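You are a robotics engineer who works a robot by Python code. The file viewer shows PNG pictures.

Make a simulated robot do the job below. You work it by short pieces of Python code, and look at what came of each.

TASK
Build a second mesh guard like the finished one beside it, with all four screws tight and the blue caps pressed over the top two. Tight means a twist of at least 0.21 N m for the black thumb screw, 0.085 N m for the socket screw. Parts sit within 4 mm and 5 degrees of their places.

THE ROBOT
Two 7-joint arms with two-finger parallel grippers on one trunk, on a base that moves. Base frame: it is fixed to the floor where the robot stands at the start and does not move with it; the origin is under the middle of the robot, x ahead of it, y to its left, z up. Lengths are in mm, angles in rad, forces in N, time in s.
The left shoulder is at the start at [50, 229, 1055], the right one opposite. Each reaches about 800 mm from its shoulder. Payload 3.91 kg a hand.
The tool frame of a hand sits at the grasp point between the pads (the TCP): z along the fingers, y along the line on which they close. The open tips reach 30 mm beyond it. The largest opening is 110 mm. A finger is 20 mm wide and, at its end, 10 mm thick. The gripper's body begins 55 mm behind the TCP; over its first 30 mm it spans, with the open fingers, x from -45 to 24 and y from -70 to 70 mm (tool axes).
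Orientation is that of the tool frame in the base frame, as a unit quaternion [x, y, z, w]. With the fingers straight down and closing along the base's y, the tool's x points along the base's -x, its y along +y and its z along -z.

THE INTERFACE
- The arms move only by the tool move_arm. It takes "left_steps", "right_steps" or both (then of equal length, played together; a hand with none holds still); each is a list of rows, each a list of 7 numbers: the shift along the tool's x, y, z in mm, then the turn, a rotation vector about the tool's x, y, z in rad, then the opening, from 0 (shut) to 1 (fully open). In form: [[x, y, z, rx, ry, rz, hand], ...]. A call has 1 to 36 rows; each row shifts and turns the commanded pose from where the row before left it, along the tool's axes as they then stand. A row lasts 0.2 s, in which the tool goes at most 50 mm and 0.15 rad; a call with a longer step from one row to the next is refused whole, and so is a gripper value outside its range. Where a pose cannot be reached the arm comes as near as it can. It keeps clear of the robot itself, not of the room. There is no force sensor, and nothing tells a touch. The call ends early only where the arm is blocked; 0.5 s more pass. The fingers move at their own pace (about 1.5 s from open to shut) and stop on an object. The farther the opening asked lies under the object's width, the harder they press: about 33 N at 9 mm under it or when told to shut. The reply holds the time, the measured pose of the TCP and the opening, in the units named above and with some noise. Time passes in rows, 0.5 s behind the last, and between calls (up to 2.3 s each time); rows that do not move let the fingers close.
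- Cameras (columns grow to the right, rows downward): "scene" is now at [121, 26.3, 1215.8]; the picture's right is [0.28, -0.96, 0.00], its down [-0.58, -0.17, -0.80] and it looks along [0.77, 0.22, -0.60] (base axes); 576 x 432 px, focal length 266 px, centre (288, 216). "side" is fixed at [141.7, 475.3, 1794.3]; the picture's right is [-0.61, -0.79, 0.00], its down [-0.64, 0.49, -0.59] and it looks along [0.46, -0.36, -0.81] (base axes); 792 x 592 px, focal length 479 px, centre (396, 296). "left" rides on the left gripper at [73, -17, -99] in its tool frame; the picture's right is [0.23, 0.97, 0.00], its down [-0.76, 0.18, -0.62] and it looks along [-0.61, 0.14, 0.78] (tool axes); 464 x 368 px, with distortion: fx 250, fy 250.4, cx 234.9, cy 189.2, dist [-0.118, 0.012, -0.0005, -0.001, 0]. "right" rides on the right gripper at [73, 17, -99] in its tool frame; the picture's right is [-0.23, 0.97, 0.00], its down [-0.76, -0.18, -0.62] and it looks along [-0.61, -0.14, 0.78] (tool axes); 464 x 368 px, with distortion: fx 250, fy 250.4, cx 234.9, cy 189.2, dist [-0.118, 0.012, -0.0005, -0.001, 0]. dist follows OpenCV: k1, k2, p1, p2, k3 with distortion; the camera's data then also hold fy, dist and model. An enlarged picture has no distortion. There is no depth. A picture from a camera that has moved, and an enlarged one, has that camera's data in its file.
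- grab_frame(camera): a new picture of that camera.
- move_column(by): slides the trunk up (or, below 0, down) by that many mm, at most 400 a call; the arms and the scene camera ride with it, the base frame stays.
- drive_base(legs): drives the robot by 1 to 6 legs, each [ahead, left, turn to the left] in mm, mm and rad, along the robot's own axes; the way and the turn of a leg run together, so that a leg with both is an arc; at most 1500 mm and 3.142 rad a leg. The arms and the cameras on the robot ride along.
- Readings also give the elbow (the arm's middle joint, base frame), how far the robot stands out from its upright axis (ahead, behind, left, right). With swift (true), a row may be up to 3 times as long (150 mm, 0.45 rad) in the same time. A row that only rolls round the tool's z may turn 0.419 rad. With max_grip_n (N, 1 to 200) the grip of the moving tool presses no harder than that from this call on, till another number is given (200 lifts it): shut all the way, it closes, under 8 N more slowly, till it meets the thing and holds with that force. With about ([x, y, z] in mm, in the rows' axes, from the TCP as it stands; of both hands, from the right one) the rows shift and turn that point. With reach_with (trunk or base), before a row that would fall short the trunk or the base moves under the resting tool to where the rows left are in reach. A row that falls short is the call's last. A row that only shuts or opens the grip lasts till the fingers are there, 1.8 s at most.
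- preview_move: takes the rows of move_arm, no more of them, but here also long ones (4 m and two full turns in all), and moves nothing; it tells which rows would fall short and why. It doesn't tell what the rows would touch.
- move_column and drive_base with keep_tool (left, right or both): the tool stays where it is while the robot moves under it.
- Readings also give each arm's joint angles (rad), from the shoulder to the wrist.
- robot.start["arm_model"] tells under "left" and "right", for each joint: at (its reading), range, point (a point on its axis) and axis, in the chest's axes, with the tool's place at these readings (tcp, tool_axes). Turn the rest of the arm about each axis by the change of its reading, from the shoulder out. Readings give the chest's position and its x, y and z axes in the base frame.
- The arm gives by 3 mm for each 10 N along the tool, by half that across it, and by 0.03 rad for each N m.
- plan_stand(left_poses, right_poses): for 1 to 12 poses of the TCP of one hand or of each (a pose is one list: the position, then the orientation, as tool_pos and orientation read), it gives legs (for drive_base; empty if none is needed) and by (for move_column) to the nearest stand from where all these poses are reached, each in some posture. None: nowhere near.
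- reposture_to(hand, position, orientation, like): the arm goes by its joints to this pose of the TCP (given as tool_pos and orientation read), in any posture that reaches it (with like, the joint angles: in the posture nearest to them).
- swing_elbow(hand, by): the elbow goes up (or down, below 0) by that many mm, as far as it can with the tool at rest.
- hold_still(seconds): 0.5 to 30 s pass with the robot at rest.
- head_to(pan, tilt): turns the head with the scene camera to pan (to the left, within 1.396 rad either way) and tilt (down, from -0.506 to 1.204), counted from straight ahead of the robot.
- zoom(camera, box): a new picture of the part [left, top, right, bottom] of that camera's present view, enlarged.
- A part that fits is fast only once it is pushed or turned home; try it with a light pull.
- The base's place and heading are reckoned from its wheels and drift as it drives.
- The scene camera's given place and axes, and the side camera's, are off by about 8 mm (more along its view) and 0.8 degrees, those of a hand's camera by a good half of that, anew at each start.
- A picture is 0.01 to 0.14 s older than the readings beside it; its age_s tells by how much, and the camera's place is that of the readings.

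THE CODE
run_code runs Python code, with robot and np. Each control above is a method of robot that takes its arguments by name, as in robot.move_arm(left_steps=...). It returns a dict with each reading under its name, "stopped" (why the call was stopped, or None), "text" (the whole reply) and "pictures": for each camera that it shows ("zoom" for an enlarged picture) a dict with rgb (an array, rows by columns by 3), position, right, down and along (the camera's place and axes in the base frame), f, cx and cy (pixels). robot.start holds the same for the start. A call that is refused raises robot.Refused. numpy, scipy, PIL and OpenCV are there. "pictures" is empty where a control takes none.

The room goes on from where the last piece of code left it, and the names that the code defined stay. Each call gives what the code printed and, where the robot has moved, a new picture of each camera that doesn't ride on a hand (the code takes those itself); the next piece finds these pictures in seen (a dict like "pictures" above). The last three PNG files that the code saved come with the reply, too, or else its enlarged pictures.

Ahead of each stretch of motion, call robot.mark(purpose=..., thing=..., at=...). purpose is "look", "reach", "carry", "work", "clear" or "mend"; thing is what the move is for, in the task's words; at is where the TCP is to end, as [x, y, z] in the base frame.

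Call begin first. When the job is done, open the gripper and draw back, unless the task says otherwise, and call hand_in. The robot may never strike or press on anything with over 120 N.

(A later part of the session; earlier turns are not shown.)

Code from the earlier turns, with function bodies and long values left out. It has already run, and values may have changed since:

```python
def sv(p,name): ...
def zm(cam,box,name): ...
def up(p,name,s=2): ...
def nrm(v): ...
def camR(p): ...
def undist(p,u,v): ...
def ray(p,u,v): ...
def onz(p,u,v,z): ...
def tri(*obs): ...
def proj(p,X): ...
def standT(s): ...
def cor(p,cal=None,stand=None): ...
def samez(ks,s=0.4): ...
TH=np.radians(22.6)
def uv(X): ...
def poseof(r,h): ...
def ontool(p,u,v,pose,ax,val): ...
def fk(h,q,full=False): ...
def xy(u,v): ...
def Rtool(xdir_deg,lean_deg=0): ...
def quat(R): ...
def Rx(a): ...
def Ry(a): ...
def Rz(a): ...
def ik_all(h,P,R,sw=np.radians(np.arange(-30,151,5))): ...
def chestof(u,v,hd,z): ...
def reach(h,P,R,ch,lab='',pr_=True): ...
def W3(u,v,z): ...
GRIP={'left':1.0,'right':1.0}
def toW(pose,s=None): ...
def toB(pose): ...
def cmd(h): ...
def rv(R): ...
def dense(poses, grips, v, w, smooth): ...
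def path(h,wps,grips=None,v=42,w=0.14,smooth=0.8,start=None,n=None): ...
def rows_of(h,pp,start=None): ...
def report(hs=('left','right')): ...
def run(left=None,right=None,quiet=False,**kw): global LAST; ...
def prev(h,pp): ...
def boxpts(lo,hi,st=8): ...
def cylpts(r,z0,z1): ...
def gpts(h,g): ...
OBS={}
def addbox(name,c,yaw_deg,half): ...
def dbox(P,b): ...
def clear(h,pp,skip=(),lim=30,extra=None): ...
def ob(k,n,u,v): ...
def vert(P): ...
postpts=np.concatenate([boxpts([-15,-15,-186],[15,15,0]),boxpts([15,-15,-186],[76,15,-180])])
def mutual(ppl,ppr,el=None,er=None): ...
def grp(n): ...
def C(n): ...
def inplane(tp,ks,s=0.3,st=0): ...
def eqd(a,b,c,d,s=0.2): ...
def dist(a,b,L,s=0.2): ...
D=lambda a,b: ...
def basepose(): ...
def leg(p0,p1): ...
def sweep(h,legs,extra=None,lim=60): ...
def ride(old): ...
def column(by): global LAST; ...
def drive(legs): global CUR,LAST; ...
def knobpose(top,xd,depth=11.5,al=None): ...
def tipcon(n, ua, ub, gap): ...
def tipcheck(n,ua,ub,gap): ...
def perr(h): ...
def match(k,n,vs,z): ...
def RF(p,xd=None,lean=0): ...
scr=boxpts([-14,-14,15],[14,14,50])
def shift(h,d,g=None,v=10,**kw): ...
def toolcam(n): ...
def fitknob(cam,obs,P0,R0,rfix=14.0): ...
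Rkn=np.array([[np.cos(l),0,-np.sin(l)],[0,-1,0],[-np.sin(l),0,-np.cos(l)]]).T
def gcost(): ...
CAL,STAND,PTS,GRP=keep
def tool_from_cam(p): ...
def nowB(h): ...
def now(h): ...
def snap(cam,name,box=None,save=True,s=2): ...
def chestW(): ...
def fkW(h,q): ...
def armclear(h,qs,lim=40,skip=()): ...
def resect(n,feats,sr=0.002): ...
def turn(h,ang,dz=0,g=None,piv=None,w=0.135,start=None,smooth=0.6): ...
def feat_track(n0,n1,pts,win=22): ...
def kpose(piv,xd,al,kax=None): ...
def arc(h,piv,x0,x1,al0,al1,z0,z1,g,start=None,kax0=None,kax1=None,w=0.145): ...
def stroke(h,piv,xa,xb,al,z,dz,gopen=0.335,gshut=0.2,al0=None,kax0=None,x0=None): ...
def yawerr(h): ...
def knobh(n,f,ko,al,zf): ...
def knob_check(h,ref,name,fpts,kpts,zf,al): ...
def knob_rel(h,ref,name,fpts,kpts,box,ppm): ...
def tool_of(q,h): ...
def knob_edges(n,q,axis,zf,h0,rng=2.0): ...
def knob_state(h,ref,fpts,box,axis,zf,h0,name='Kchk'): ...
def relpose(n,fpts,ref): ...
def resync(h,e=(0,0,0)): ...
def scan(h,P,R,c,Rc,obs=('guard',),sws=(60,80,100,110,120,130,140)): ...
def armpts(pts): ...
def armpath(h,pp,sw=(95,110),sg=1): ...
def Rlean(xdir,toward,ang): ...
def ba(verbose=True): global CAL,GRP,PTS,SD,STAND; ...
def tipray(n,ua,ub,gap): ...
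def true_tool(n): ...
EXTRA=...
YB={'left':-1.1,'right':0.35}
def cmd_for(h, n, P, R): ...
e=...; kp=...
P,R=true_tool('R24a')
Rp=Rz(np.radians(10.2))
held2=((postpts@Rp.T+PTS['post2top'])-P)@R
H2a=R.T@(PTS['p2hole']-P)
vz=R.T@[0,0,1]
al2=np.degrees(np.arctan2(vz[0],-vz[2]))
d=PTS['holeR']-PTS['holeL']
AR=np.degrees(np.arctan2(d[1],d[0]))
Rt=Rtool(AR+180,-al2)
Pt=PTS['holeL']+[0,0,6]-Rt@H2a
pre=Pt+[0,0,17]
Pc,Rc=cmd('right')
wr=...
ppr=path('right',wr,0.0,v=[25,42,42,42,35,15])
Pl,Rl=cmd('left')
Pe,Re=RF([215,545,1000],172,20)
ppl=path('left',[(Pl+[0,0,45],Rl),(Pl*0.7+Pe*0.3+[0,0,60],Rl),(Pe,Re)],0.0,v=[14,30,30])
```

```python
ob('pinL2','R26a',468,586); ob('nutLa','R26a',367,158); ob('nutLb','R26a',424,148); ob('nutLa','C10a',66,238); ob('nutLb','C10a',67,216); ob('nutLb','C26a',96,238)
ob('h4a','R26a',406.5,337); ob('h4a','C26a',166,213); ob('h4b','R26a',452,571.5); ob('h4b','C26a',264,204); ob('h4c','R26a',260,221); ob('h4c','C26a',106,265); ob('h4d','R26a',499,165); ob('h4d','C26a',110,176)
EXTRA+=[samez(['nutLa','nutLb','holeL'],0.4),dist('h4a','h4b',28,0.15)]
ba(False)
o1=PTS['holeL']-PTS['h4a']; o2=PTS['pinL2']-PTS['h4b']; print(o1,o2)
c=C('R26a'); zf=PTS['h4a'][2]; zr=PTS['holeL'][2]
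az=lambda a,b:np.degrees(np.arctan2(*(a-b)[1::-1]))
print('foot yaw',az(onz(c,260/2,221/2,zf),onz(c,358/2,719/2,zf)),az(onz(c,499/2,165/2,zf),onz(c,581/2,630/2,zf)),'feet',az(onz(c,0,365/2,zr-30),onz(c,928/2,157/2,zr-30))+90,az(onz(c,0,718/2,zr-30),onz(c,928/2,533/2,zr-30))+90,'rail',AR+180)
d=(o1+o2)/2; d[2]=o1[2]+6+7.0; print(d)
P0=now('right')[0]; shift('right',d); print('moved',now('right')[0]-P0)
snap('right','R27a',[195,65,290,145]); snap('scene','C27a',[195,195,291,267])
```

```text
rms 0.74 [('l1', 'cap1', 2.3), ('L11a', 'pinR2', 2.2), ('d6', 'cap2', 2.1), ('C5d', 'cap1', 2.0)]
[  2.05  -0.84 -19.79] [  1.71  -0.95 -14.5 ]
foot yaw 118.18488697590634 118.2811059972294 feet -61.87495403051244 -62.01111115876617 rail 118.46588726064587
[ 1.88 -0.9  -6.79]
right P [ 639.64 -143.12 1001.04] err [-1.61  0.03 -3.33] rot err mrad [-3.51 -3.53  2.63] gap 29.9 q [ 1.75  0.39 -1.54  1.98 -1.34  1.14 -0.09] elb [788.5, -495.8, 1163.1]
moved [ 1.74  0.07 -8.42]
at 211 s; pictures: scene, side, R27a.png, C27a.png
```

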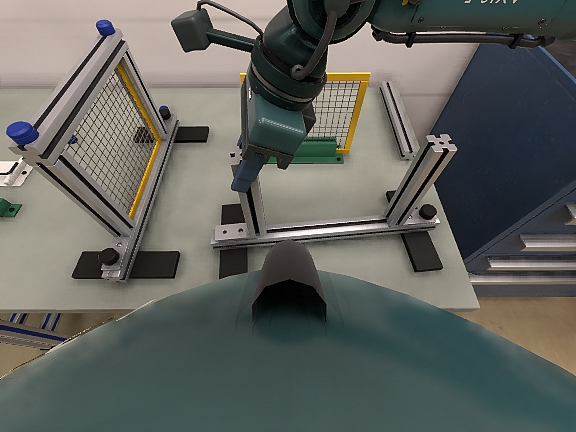

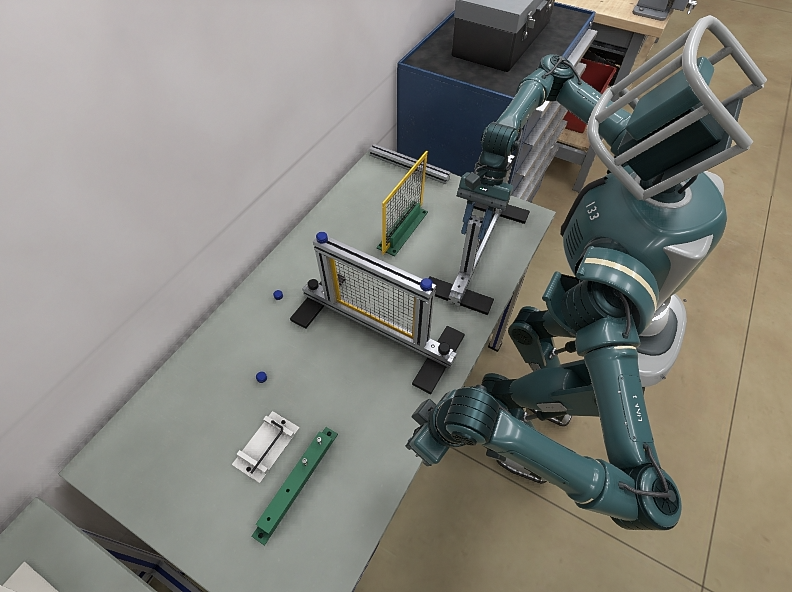

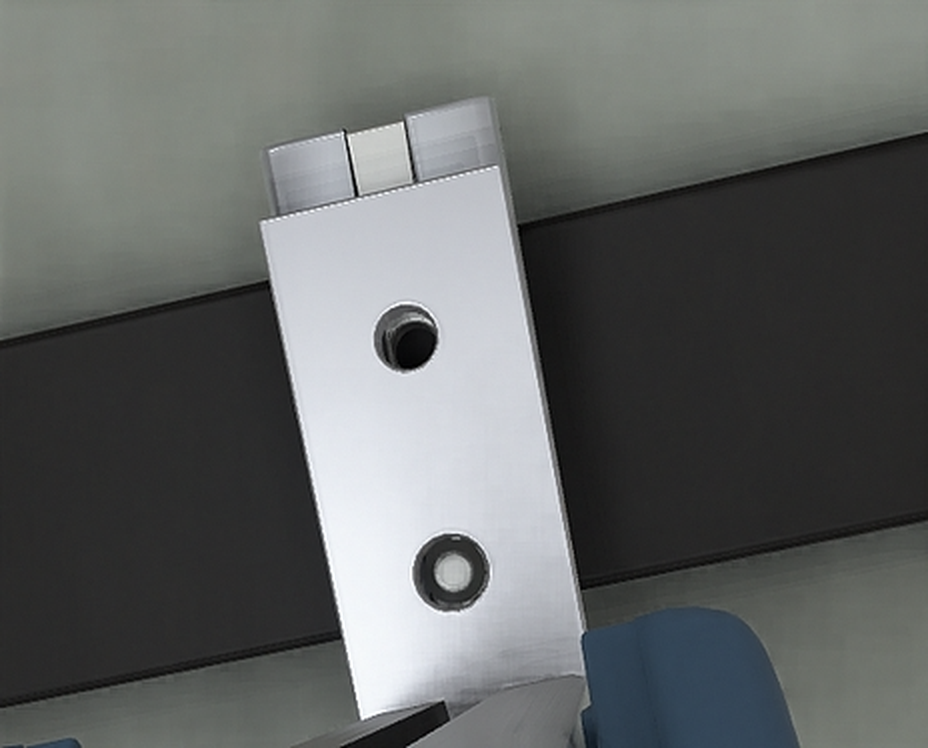

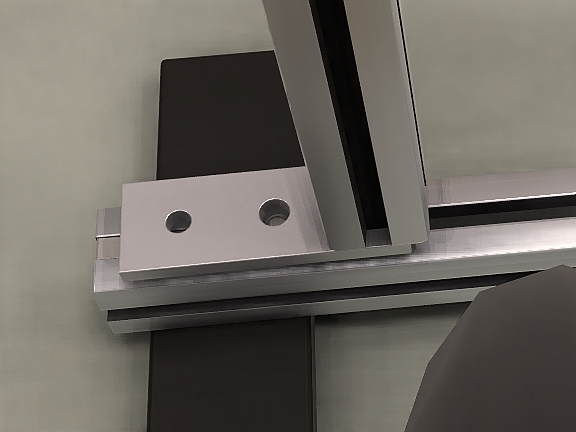

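```python
P0=now('right')[0]
robot.mark(purpose='work',thing='post onto the pins',at=(P0+[0,0,-6]).tolist())
shift('right',[0,0,-9.5],v=4); print('moved',now('right')[0]-P0)
snap('right','R28a',[195,65,290,145]); snap('scene','C28a',[195,195,291,267]); snap('side','S28',[410,240,542,339])
```

```text
right P [ 640.21 -143.81  994.98] err [-1.03 -0.66  0.11] rot err mrad [-0.96 -1.08  1.79] gap 29.9 q [ 1.74  0.4  -1.55  1.99 -1.36  1.13 -0.09] elb [791.0, -496.5, 1157.4]
moved [ 0.58 -0.69 -6.06]
at 212 s; pictures: scene, side, R28a.png, C28a.png, S28.png
```

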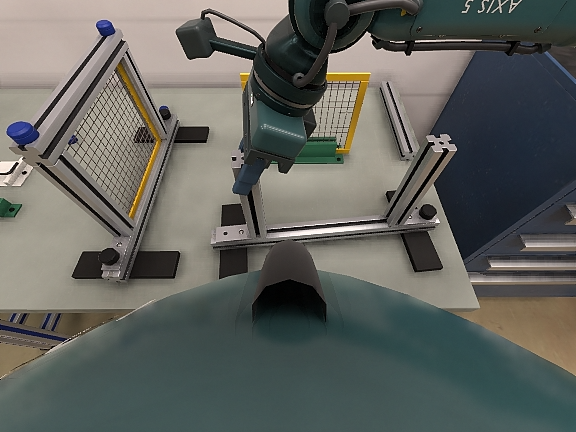

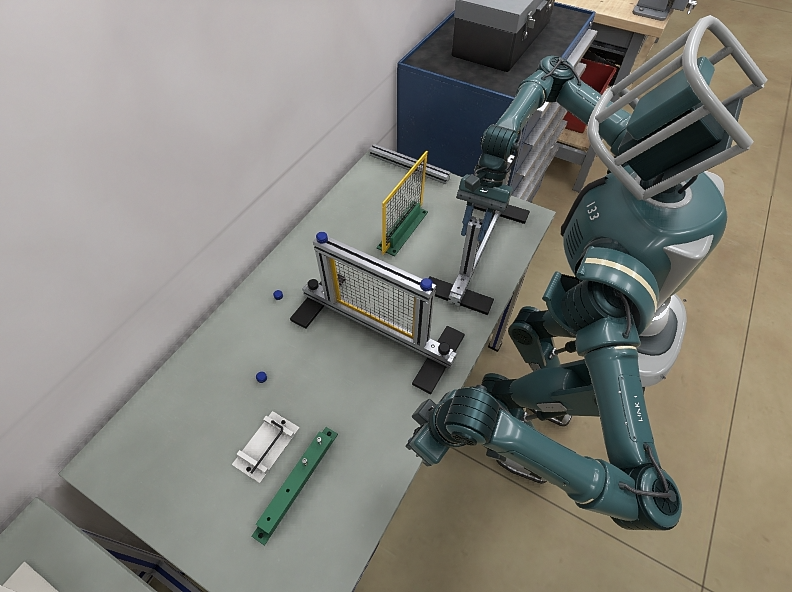

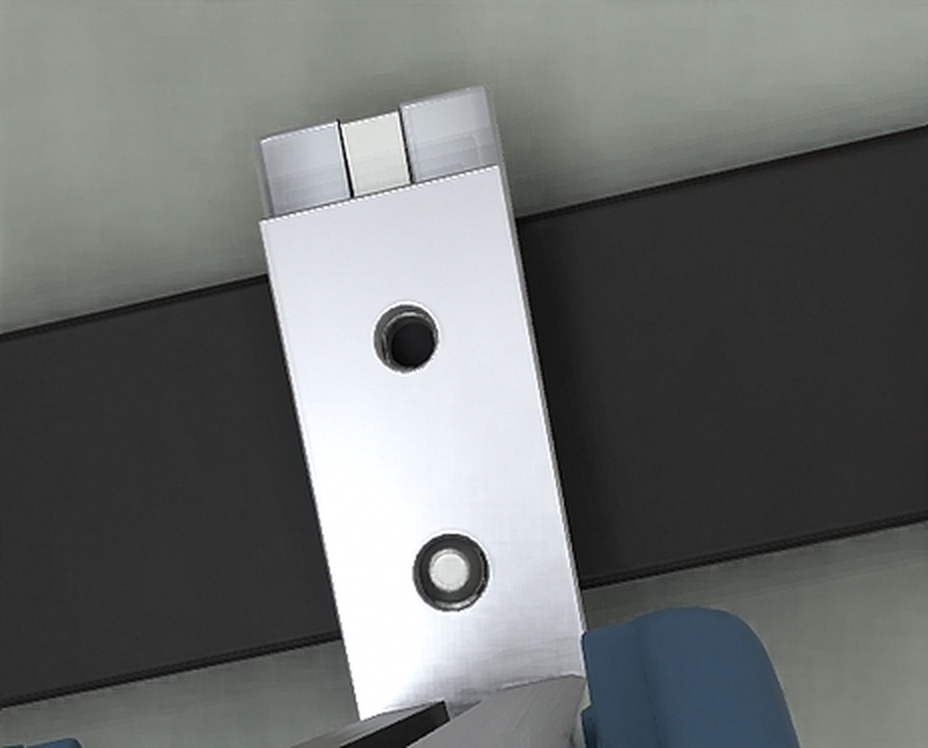

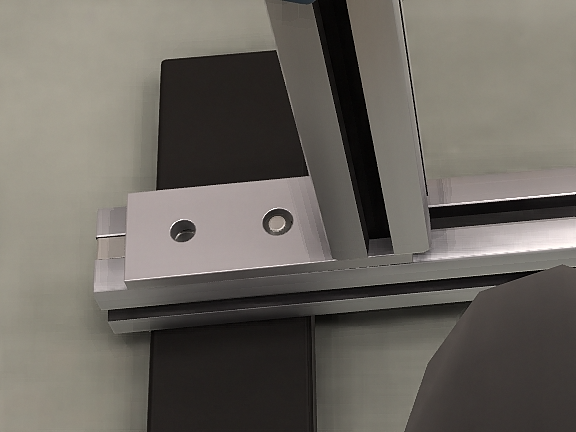

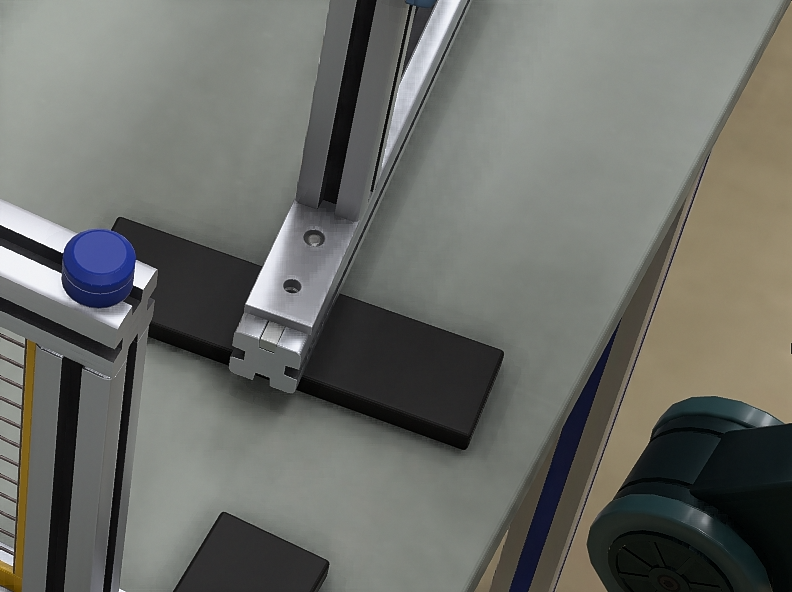

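```python
snap('right','R28b',[160,125,310,245],save=False)
ob('fLh','R28a',406.5,337); ob('fLh','C28a',182.5,230.5); ob('fLh','S28',292,286.5)
ob('fLc','R28a',260,221); ob('fLc','C28a',125,280); ob('fLc','S28',310,328); ob('fLd','R28a',499,165); ob('fLd','C28a',128,193); ob('fLd','S28',244,304)
ob('fLp','R28a',449,569); ob('fLp','C28a',277,224); ob('fLp','S28',314,239)
ob('nLa','R28a',340,123); ob('nLa','C28a',94,260); ob('nLb','R28a',399,112); ob('nLb','C28a',96,238)
EXTRA+=[samez(['fLh','fLc','fLd','fRh'],0.25),samez(['nLa','nLb','holeL'],0.4)]
ba(False)
for k in('fLh','holeL','fLp','pinL2','fLc','fLd'): print(k,PTS[k])
dirL=np.array([-np.cos(np.radians(AR)),-np.sin(np.radians(AR))])
addbox('postL',[*(PTS['fLh'][:2]-58*dirL),PTS['holeR'][2]+93],AR,[15,15,93])
P,R=cmd('right'); Pa=P+[0,0,3.0]; Pe,Re=RF([330,-190,1140],88,-10)
robot.mark(purpose='clear',thing='far post of the guard',at=Pe.tolist())
ppr=[(Pa,R,0.0),(Pa,R,0.48)]; GRIP['right']=0.48
ppr+=path('right',[(Pa-R[:,2]*75,R),(Pa-R[:,2]*75+[20,-40,45],R),(Pe,Re)],0.4,start=(Pa,R),v=40); ppr=[(P_,R_,g if i>6 else (0.48 if i else 0.0)) for i,(P_,R_,g) in enumerate(ppr)]; GRIP['right']=0.0
b=clear('right',ppr[4:],lim=25); r=prev('right',ppr)
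if 'every row' in r['text']:
    run(right=ppr)
    L2=(*xy(90,-740),TH+np.radians(-20)); lg=[leg(basepose(),L2)]; print(lg)
    bl=sweep('left',lg,scr,70); br=sweep('right',lg,None,90)
```

```text
rms 0.74 [('l1', 'cap1', 2.3), ('L11a', 'pinR2', 2.3), ('d6', 'cap2', 2.2), ('C5d', 'cap1', 2.0)]
fLh [612.93 -92.1  828.76]
holeL [611.85 -90.66 822.62]
fLp [ 625.88 -116.66  828.27]
pinL2 [ 624.94 -115.38  827.6 ]
fLc [592.14 -84.44 828.73]
fLd [617.93 -70.47 828.76]
clear {('fing', 'postL'): (10.8, 0)}
every row is in reach
right P [ 721.28 -371.85 1138.2 ] err [ 0.8   0.32 -1.8 ] rot err mrad [ 2.27 -1.77  3.26] gap 43.9 q [ 2.02  0.97 -1.32  2.05 -0.97  1.8  -0.3 ] elb [736.6, -675.4, 1203.2]
[[-47.10808636126492, -323.7727598041342, -0.3502282300860145]]
clear {('held', 'guard'): (21.2, 12), ('box', 'guard'): (31.6, 12), ('fing', 'guard'): (32.7, 12), ('rail', 'guard'): (26.9, 14), ('fing', 'postL'): (51.3, 19), ('held', 'postL'): (40.1, 19)}
clear {}
at 216 s; pictures: scene, side, 329_zoom.png
```

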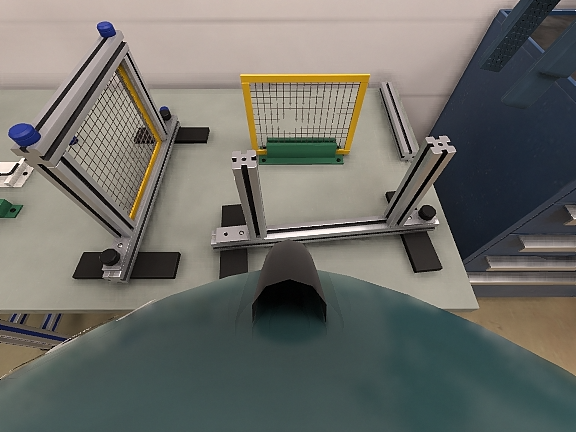

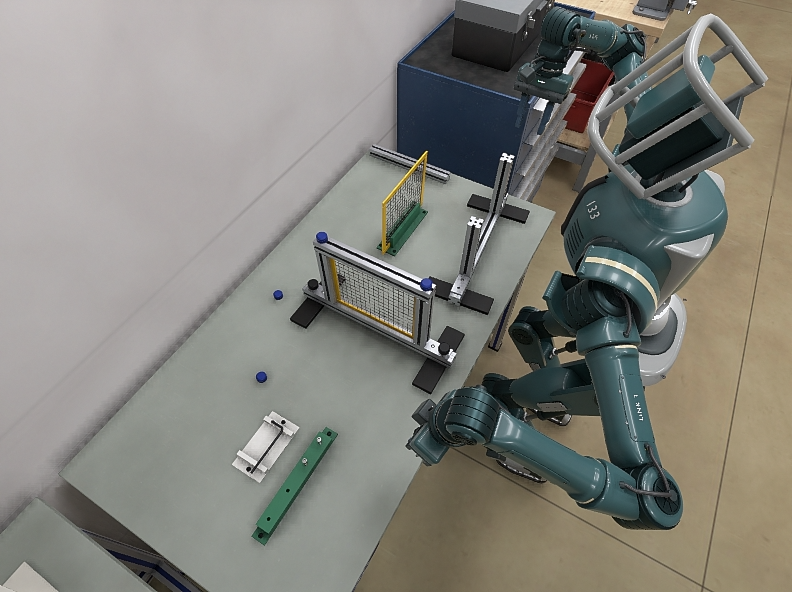

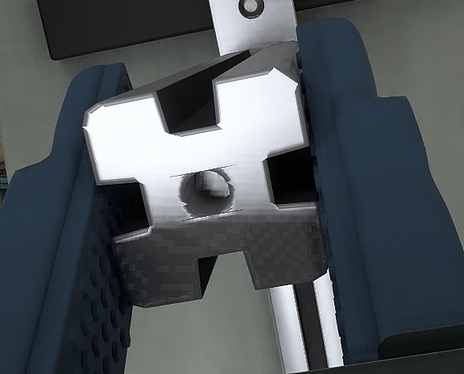

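```python
Lm=(*xy(85,-660),TH+np.radians(-6)); L2=(*xy(80,-740),TH+np.radians(-20)); lg=[leg(basepose(),Lm),leg(Lm,L2)]; print(lg)
bl=sweep('left',lg,scr,90); br=sweep('right',lg,None,90)
if all(v[0]>38 for v in bl.values()):
    robot.mark(purpose='carry',thing='black thumb screw',at=(PTS['fLh']+[0,0,55]).tolist())
    drive(lg); report()
    LAST=robot.head_to(pan=0.95,tilt=0.72)
```

```text
[[-94.9530612279608, -234.48328920140784, -0.10588213480680836], [13.156940242682792, -79.27141754400706, -0.24434609527920614]]
clear {('rail', 'guard'): (77.6, 32), ('held', 'postL'): (46.3, 39), ('fing', 'postL'): (57.7, 39), ('box', 'postL'): (80.5, 39), ('rail', 'postL'): (89.1, 39)}
clear {}
time_s: 219.6
left_tool_pos: [556.5, -99.9, 1003.2]
left_orientation: [0.046, 0.983, -0.004, 0.175]
left_finger_gap: 26.5
left_joint angles: [1.941, 2.232, -1.475, 2.075, -1.487, 1.679, 2.859]
left_elbow: [232.1, -174.1, 1051.8]
right_tool_pos: [705.0, -827.9, 1139.5]
right_orientation: [0.698, 0.711, 0.061, -0.06]
right_finger_gap: 43.9
right_joint angles: [2.021, 0.962, -1.325, 2.044, -0.972, 1.806, -0.298]
right_elbow: [607.8, -1115.5, 1199.8]
trunk travel left (down, up): [-332.0, 171.0]
robot x, y, heading: [369.0, -651.6, 0.05]
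stands out: [387.0, 295.0, 607.0, 537.0]
chest position: [366.0, -653.6, 1112.2]
chest axes: [[0.999, 0.0454, 0.0], [-0.0454, 0.999, 0.0002], [0.0, -0.0002, 1.0]]
head pan, tilt: [0.0, 1.0]
left P [ 549.04 -102.43 1002.6 ] err [ 0.41 -3.23  2.09] rot err mrad [ 3.38 -2.66  0.93] gap 26.5 q [ 1.94  2.23 -1.48  2.08 -1.49  1.68  2.86] elb [232.1, -174.1, 1051.8]
right P [ 694.77 -826.78 1138.39] err [-0.58  1.71 -0.61] rot err mrad [ 0.61 -0.19  1.63] gap 43.9 q [ 2.02  0.96 -1.32  2.04 -0.97  1.81 -0.3 ] elb [607.8, -1115.5, 1199.8]
at 221 s; pictures: scene, side
```

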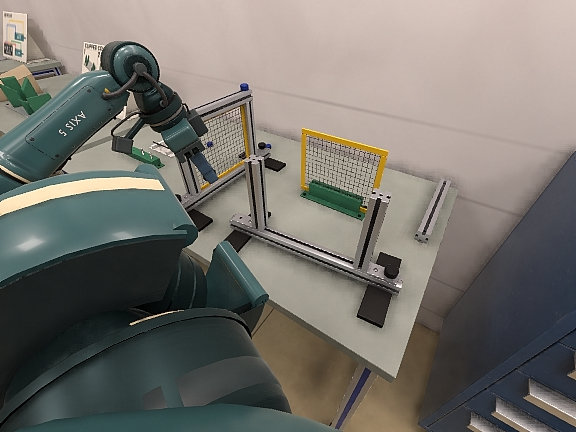

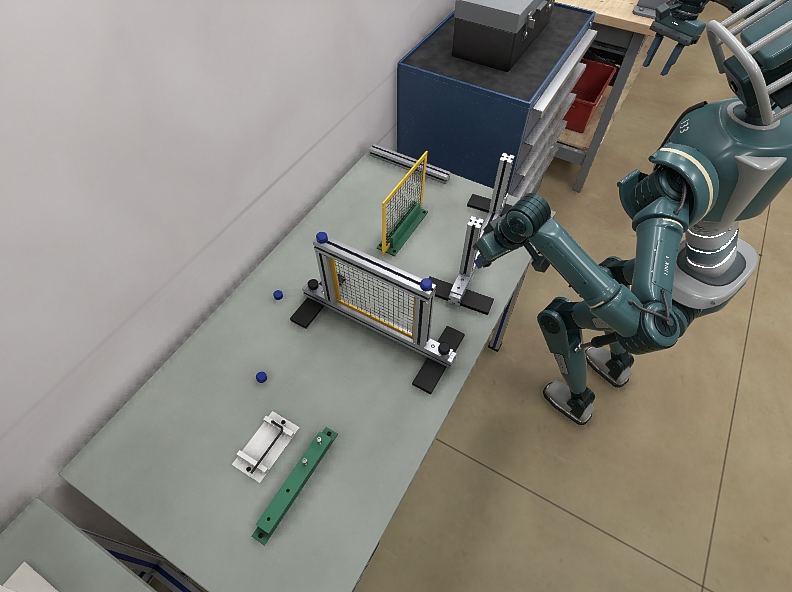

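```python
snap('scene','C29a',[200,180,296,252]); snap('scene','C29b',[340,240,436,312]); snap('scene','C29c',[225,75,395,225])
```

```text
at 221 s; pictures: C29a.png, C29b.png, C29c.png
```

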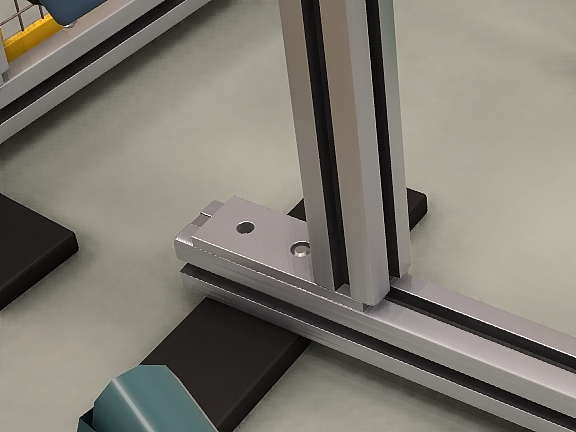

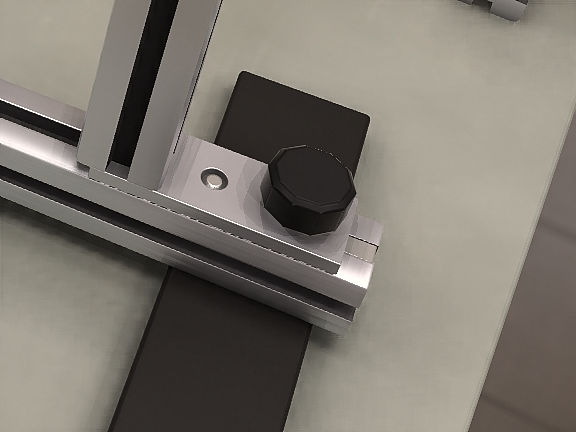

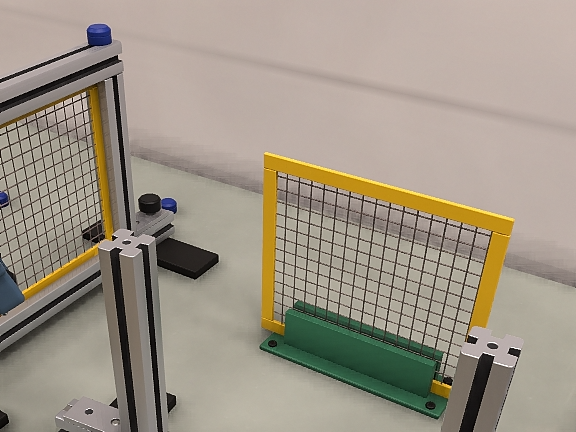

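```python
for k,u,v in [('fLh',245,227.5),('fLp',301,249.5),('fLc',194,237),('fLd',233,195)]: ob(k,'C29a',u,v)
for k,u,v in [('capFar',99,27),('boltP',272,342),('boltP2',430,404),('panTL',264,155),('panTR',514,223)]: ob(k,'C29c',u,v)
ob('pRtop','C29c',492,346); ob('pRtop','C23',261,105); ob('fRp','C29b',213.5,180); ob('fRp','C23',149,370)
ba(); print(PTS['fLh'],PTS['pRtop'],PTS['fRp'])
kp,kr,dm,e=fitknob(toolcam('L26a'),[(0,0,451,468),(0,1,352,471),(0,-1,541,506),(1,0,469,364),(1,1,368,367),(1,2,303,409),(1,-1,550,402),(2,5,398,650),(2,6,475,651),(2,4,330,624)],np.array([-2,0,20.]),Rkn); print(kp,kr[:,2],e)
TIPL=kp+28*np.array([np.sin(np.radians(20)),0,np.cos(np.radians(20))]); print(TIPL,2*proj(toolcam('L26a'),TIPL))
AL_=AR+180
Rs_=Rtool(AL_+52,20); hov=PTS['fLh']+[0,0,10]-Rs_@TIPL-perr('left')
P,R=cmd('left'); ppl=path('left',[(hov+[-12,8,75],Rs_),(hov+[0,0,25],Rs_),(hov,Rs_)],0.0,v=[30,25,14]); print(len(ppl))
b=clear('left',ppl,lim=25); r=prev('left',ppl); armpath('left',ppl,sw=(75,90,105))
pp=turn('left',-112,0,piv=kp,start=(hov-[0,0,17],Rs_)); clear('left',pp,lim=25,skip=('baserail','footL')); armpath('left',pp,sw=(75,90,105)); prev('left',ppl+[(hov-[0,0,17],Rs_,0.0)]+pp)
```

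```text
scene [ 0.84 -7.63  0.37] [-0.28 -0.07  0.27]
side [ 2.94 -5.87 -3.43] [-0.39  0.13 -0.02]
left [ 1.04 -0.39  7.61] [-0.37  0.19  0.22]
right [ 1.62 -0.22  4.78] [ 0.04  0.36 -0.12]
stand 1 [-3.71 -4.09] -0.49
stand 2 [-6.33 -1.02] -0.33
stand 3 [-6.49  0.01] -0.38
rms 0.74 [('L11a', 'pinR2', 2.3), ('l1', 'cap1', 2.2), ('d6', 'cap2', 2.1), ('C5d', 'cap1', 2.0)]
[612.95 -92.02 828.72] [ 757.45 -362.68 1009.31] [ 771.22 -389.36  829.39]
[-2.12 -0.19 18.36] [-0.35 -0.02 -0.94] 1.7530057532859473
[ 7.46 -0.19 44.67] [[445.46 347.13]]
10
clear {('rail', 'postL'): (20.5, 7), ('box', 'postL'): (23.8, 9), ('fing', 'baserail'): (19.0, 9)}
every row is in reach
arm clear {}
clear {('rail', 'postL'): (16.0, 17), ('box', 'postL'): (23.4, 14), ('cam', 'guard'): (7.9, 10)}
arm clear {'guard': (37.1, 35)}
every row is in reach
at 221 s; pictures: scene, side
```

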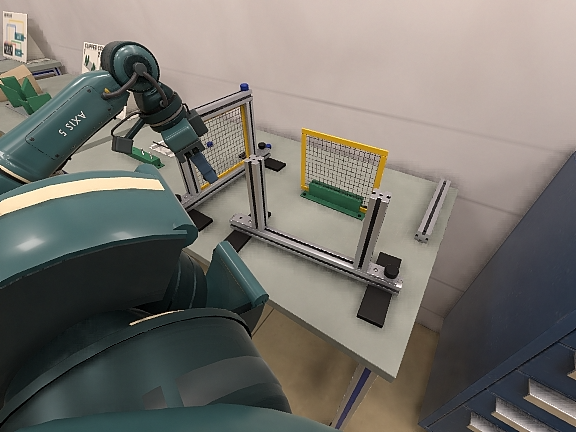

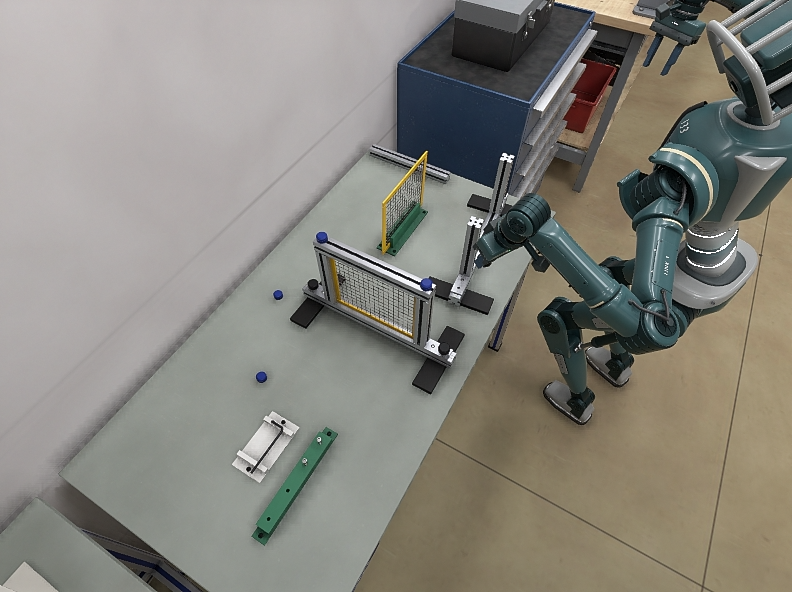

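```python
robot.mark(purpose='carry',thing='black thumb screw',at=hov.tolist())
run(left=ppl)
snap('left','L30a',[170,60,305,185]); snap('scene','C30a',[195,175,291,247]); snap('side','S30',[410,240,542,339])
```

```text
left P [606.86 -88.64 884.13] err [ 2.62 -1.64  2.86] rot err mrad [ 8.78 -3.76  1.48] gap 26.5 q [ 1.92  2.13 -1.91  1.96 -1.64  1.27  2.77] elb [256.1, -153.8, 1055.2]
at 223 s; pictures: scene, side, L30a.png, C30a.png, S30.png
```

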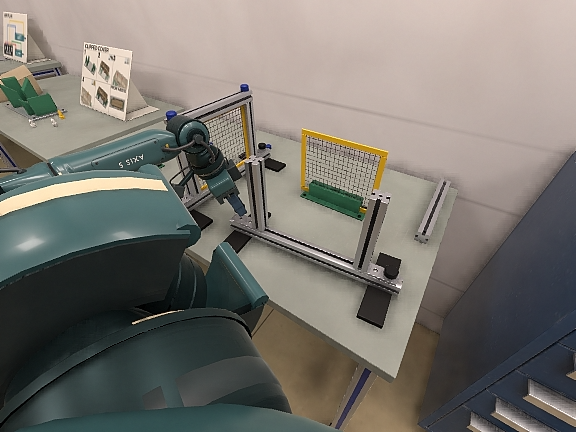

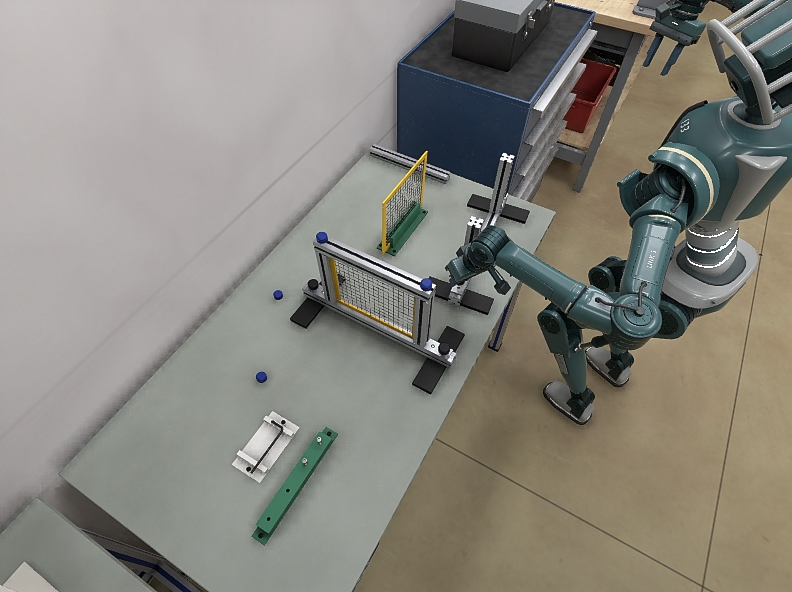

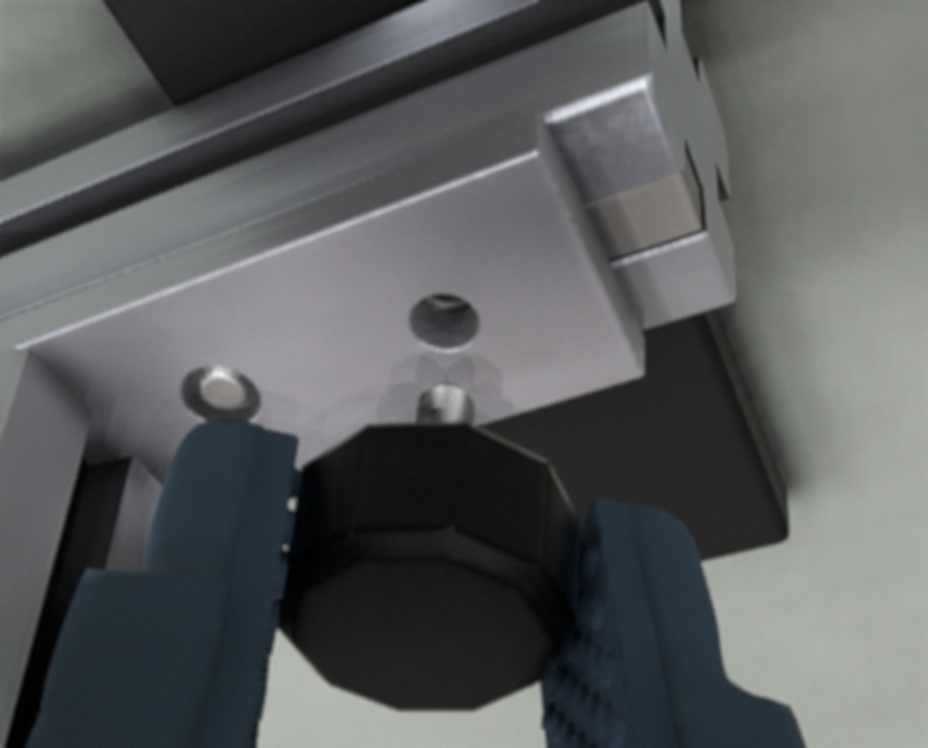

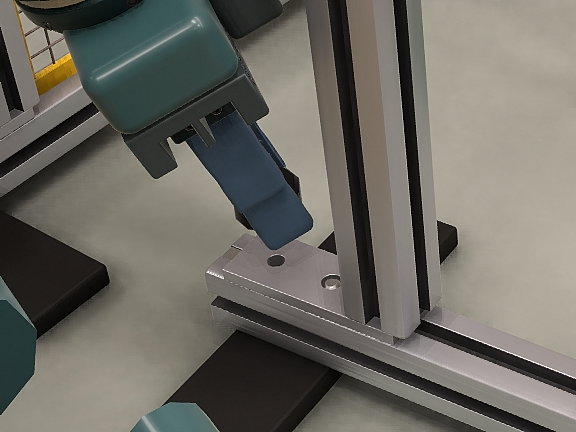

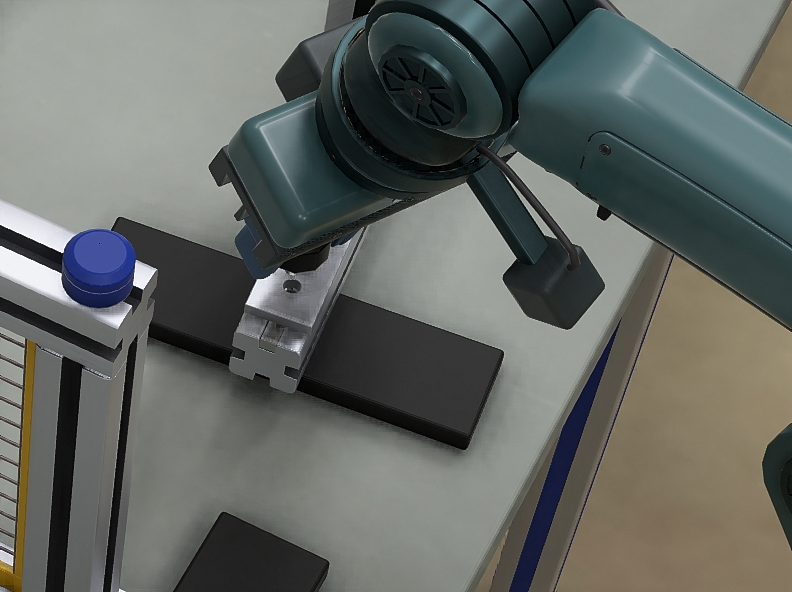

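```python
for k,u,v in [('fLh',444.5,322),('fLp',221,388),('fLc',540,153),('fLd',644,375),('nLa',680,173),('nLb',701,229)]: ob(k,'L30a',u,v)
for k,u,v in [('fLh',276,260),('fLp',331,282),('fLc',223,268)]: ob(k,'C30a',u,v)
ba(False)
P,R=true_tool('L30a'); tip=P+R@TIPL; print('tip',tip,'to hole',PTS['fLh']-tip,'true-cmd',P-cmd('left')[0],'axis',R@[np.sin(np.radians(20)),0,np.cos(np.radians(20))])
print(2*proj(C('L30a'),tip),proj(C('S30'),[P+R@kp,P+R@kp-[0,0,12]]))
```

```text
rms 0.74 [('L11a', 'pinR2', 2.3), ('l1', 'cap1', 2.2), ('d6', 'cap2', 2.1), ('C5d', 'cap1', 1.9)]
tip [614.83 -91.3  839.29] to hole [ -1.84  -0.84 -10.67] true-cmd [ 2.57 -1.88  2.52] axis [ 0.    0.01 -1.  ]
[[445.45 408.3 ]] [[297.29 228.99]
 [294.11 246.66]]
at 223 s; pictures: none, as the robot has not moved
```

```python
shift('left',[-1.4,-0.85,-9.2],v=6)
snap('left','L31a',[170,60,305,185]); snap('left','L31b',[200,88,277,150])
```

```text
left P [603.84 -92.24 873.46] err [ 1.27 -3.12  1.39] rot err mrad [ 8.09 -6.01 -1.36] gap 26.5 q [ 1.92  2.13 -1.94  1.96 -1.65  1.24  2.77] elb [253.4, -155.8, 1058.1]
at 225 s; pictures: scene, side, L31a.png, L31b.png
```

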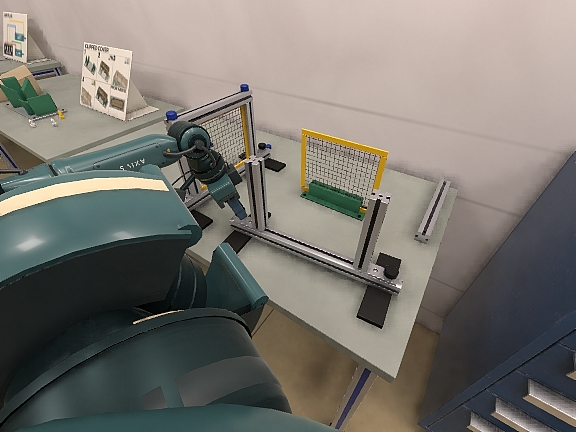

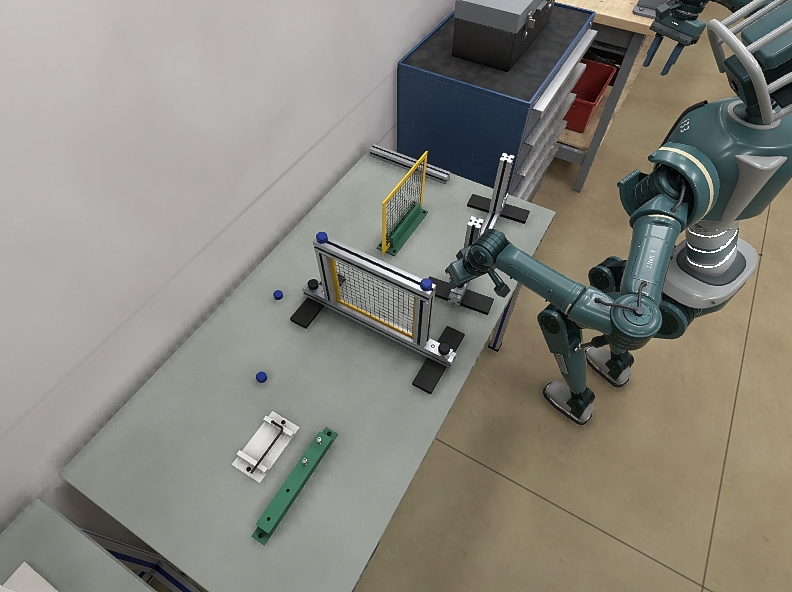

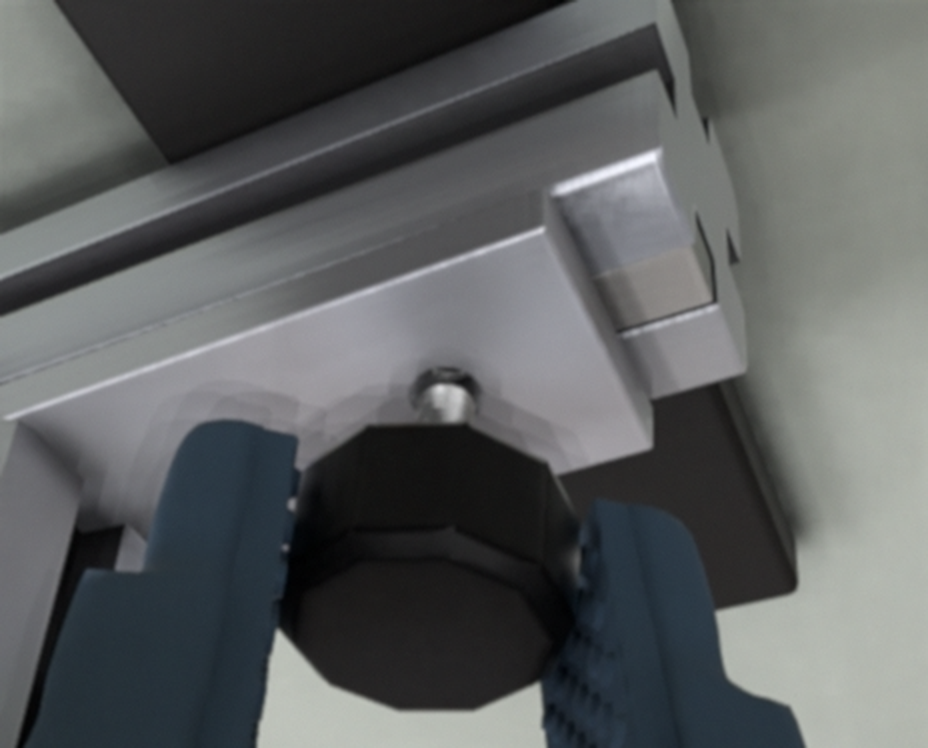

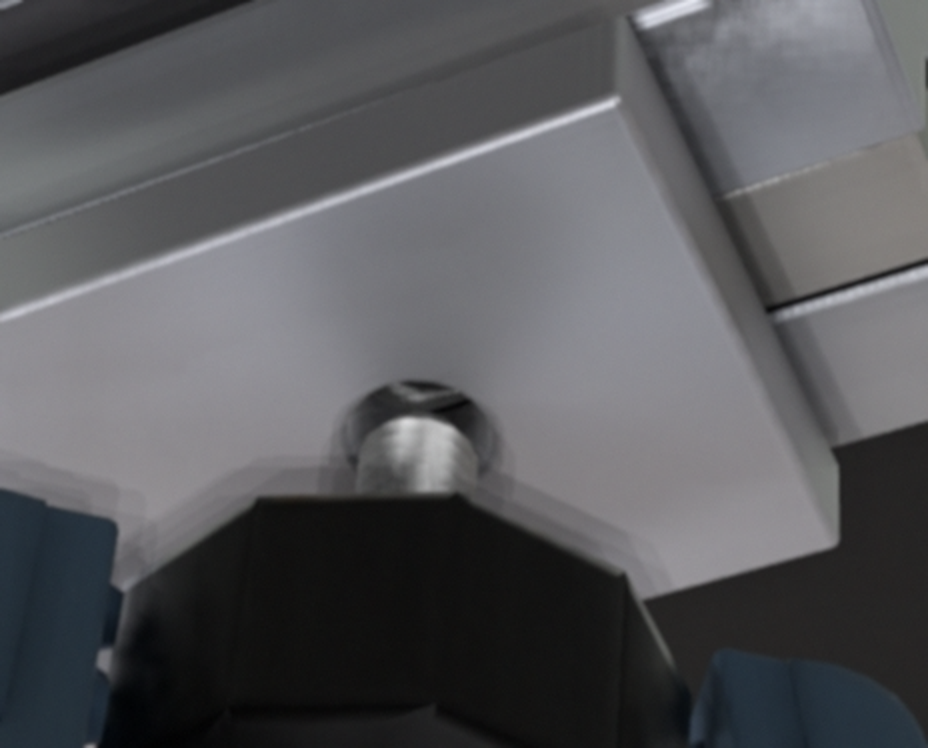

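```python
P0=now('left')[0]; robot.mark(purpose='work',thing='black thumb screw',at=(P0+[0,0,-8]).tolist())
shift('left',[0,0,-10],v=4); print('moved',now('left')[0]-P0)
BOXL=[170,60,305,185]; snap('left','L32a',BOXL)
```

```text
left P [605.23 -90.56 868.04] err [ 2.66 -1.43  5.96] rot err mrad [ 6.97 -5.74  0.25] gap 26.5 q [ 1.91  2.13 -1.94  1.95 -1.65  1.23  2.77] elb [256.1, -155.9, 1053.0]
moved [ 1.39  1.68 -5.43]
at 226 s; pictures: scene, side, L32a.png
```

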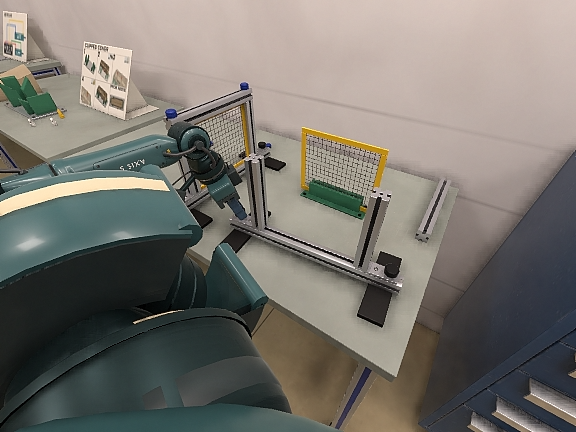

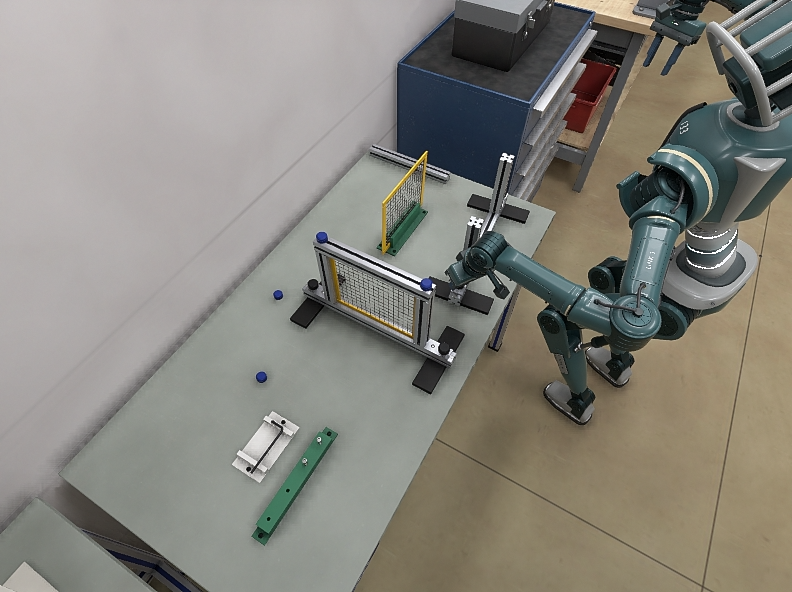

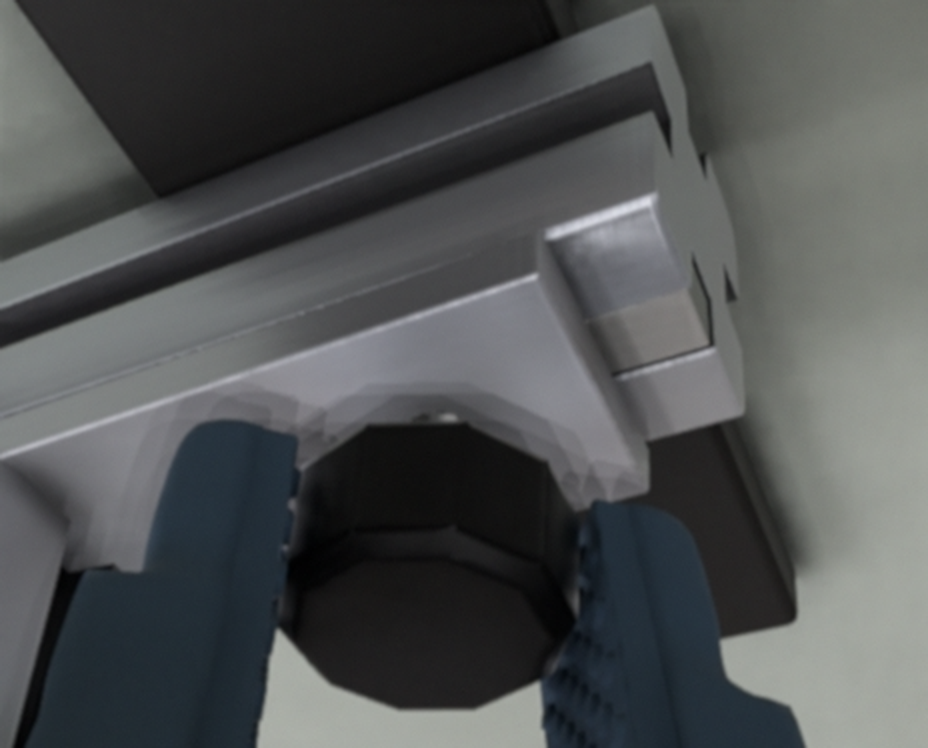

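```python
f32=[('fLc',539,274),('fLd',649,491),('nLa',689,290),('nLb',708,344)]
q=resect('L32a',f32)[0]; AXL=PTS['fLh'][:2].copy(); ZFL=PTS['fLh'][2]; print('h',knob_edges('L32a',q,AXL,ZFL,22,2.0))
KL=kp.copy(); P,R=cmd('left'); PIVL=P+R@KL; print('pivot cmd',PIVL)
pp=turn('left',-108,+0.7,piv=KL); b=clear('left',pp,lim=20,skip=('baserail',)); r=prev('left',pp)
if 'every row' in r['text']:
    run(left=pp); print(yawerr('left')); snap('left','L33a',BOXL)
    P,R=cmd('left'); run(left=[(P+[0,0,2.5],R,0.0),(P+[0,0,5.0],R,0.0)]); snap('left','L34a',BOXL)
```

```text
h (np.float64(0.20829670666685227), np.float64(22.650000000000038), np.float64(5.0))
pivot cmd [610.69 -90.66 845.55]
clear {('cam', 'guard'): (9.2, 10), ('rail', 'postL'): (16.7, 16)}
every row is in reach
left P [615.25 -86.   867.1 ] err [ 0.58 -2.59  4.33] rot err mrad [-1.65  3.12 -4.13] gap 26.5 q [ 1.87  1.71 -2.03  1.51 -1.34  1.64  0.84] elb [369.5, -115.3, 1095.2]
(np.float64(-4.130883997217213), np.float64(-2.965869075576194))
left P [615.47 -85.81 867.06] err [ 0.8  -2.4  -0.72] rot err mrad [-2.07  3.61 -4.62] gap 26.5 q [ 1.87  1.72 -2.03  1.51 -1.34  1.65  0.85] elb [366.8, -113.5, 1094.8]
at 230 s; pictures: scene, side, L33a.png, L34a.png
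```

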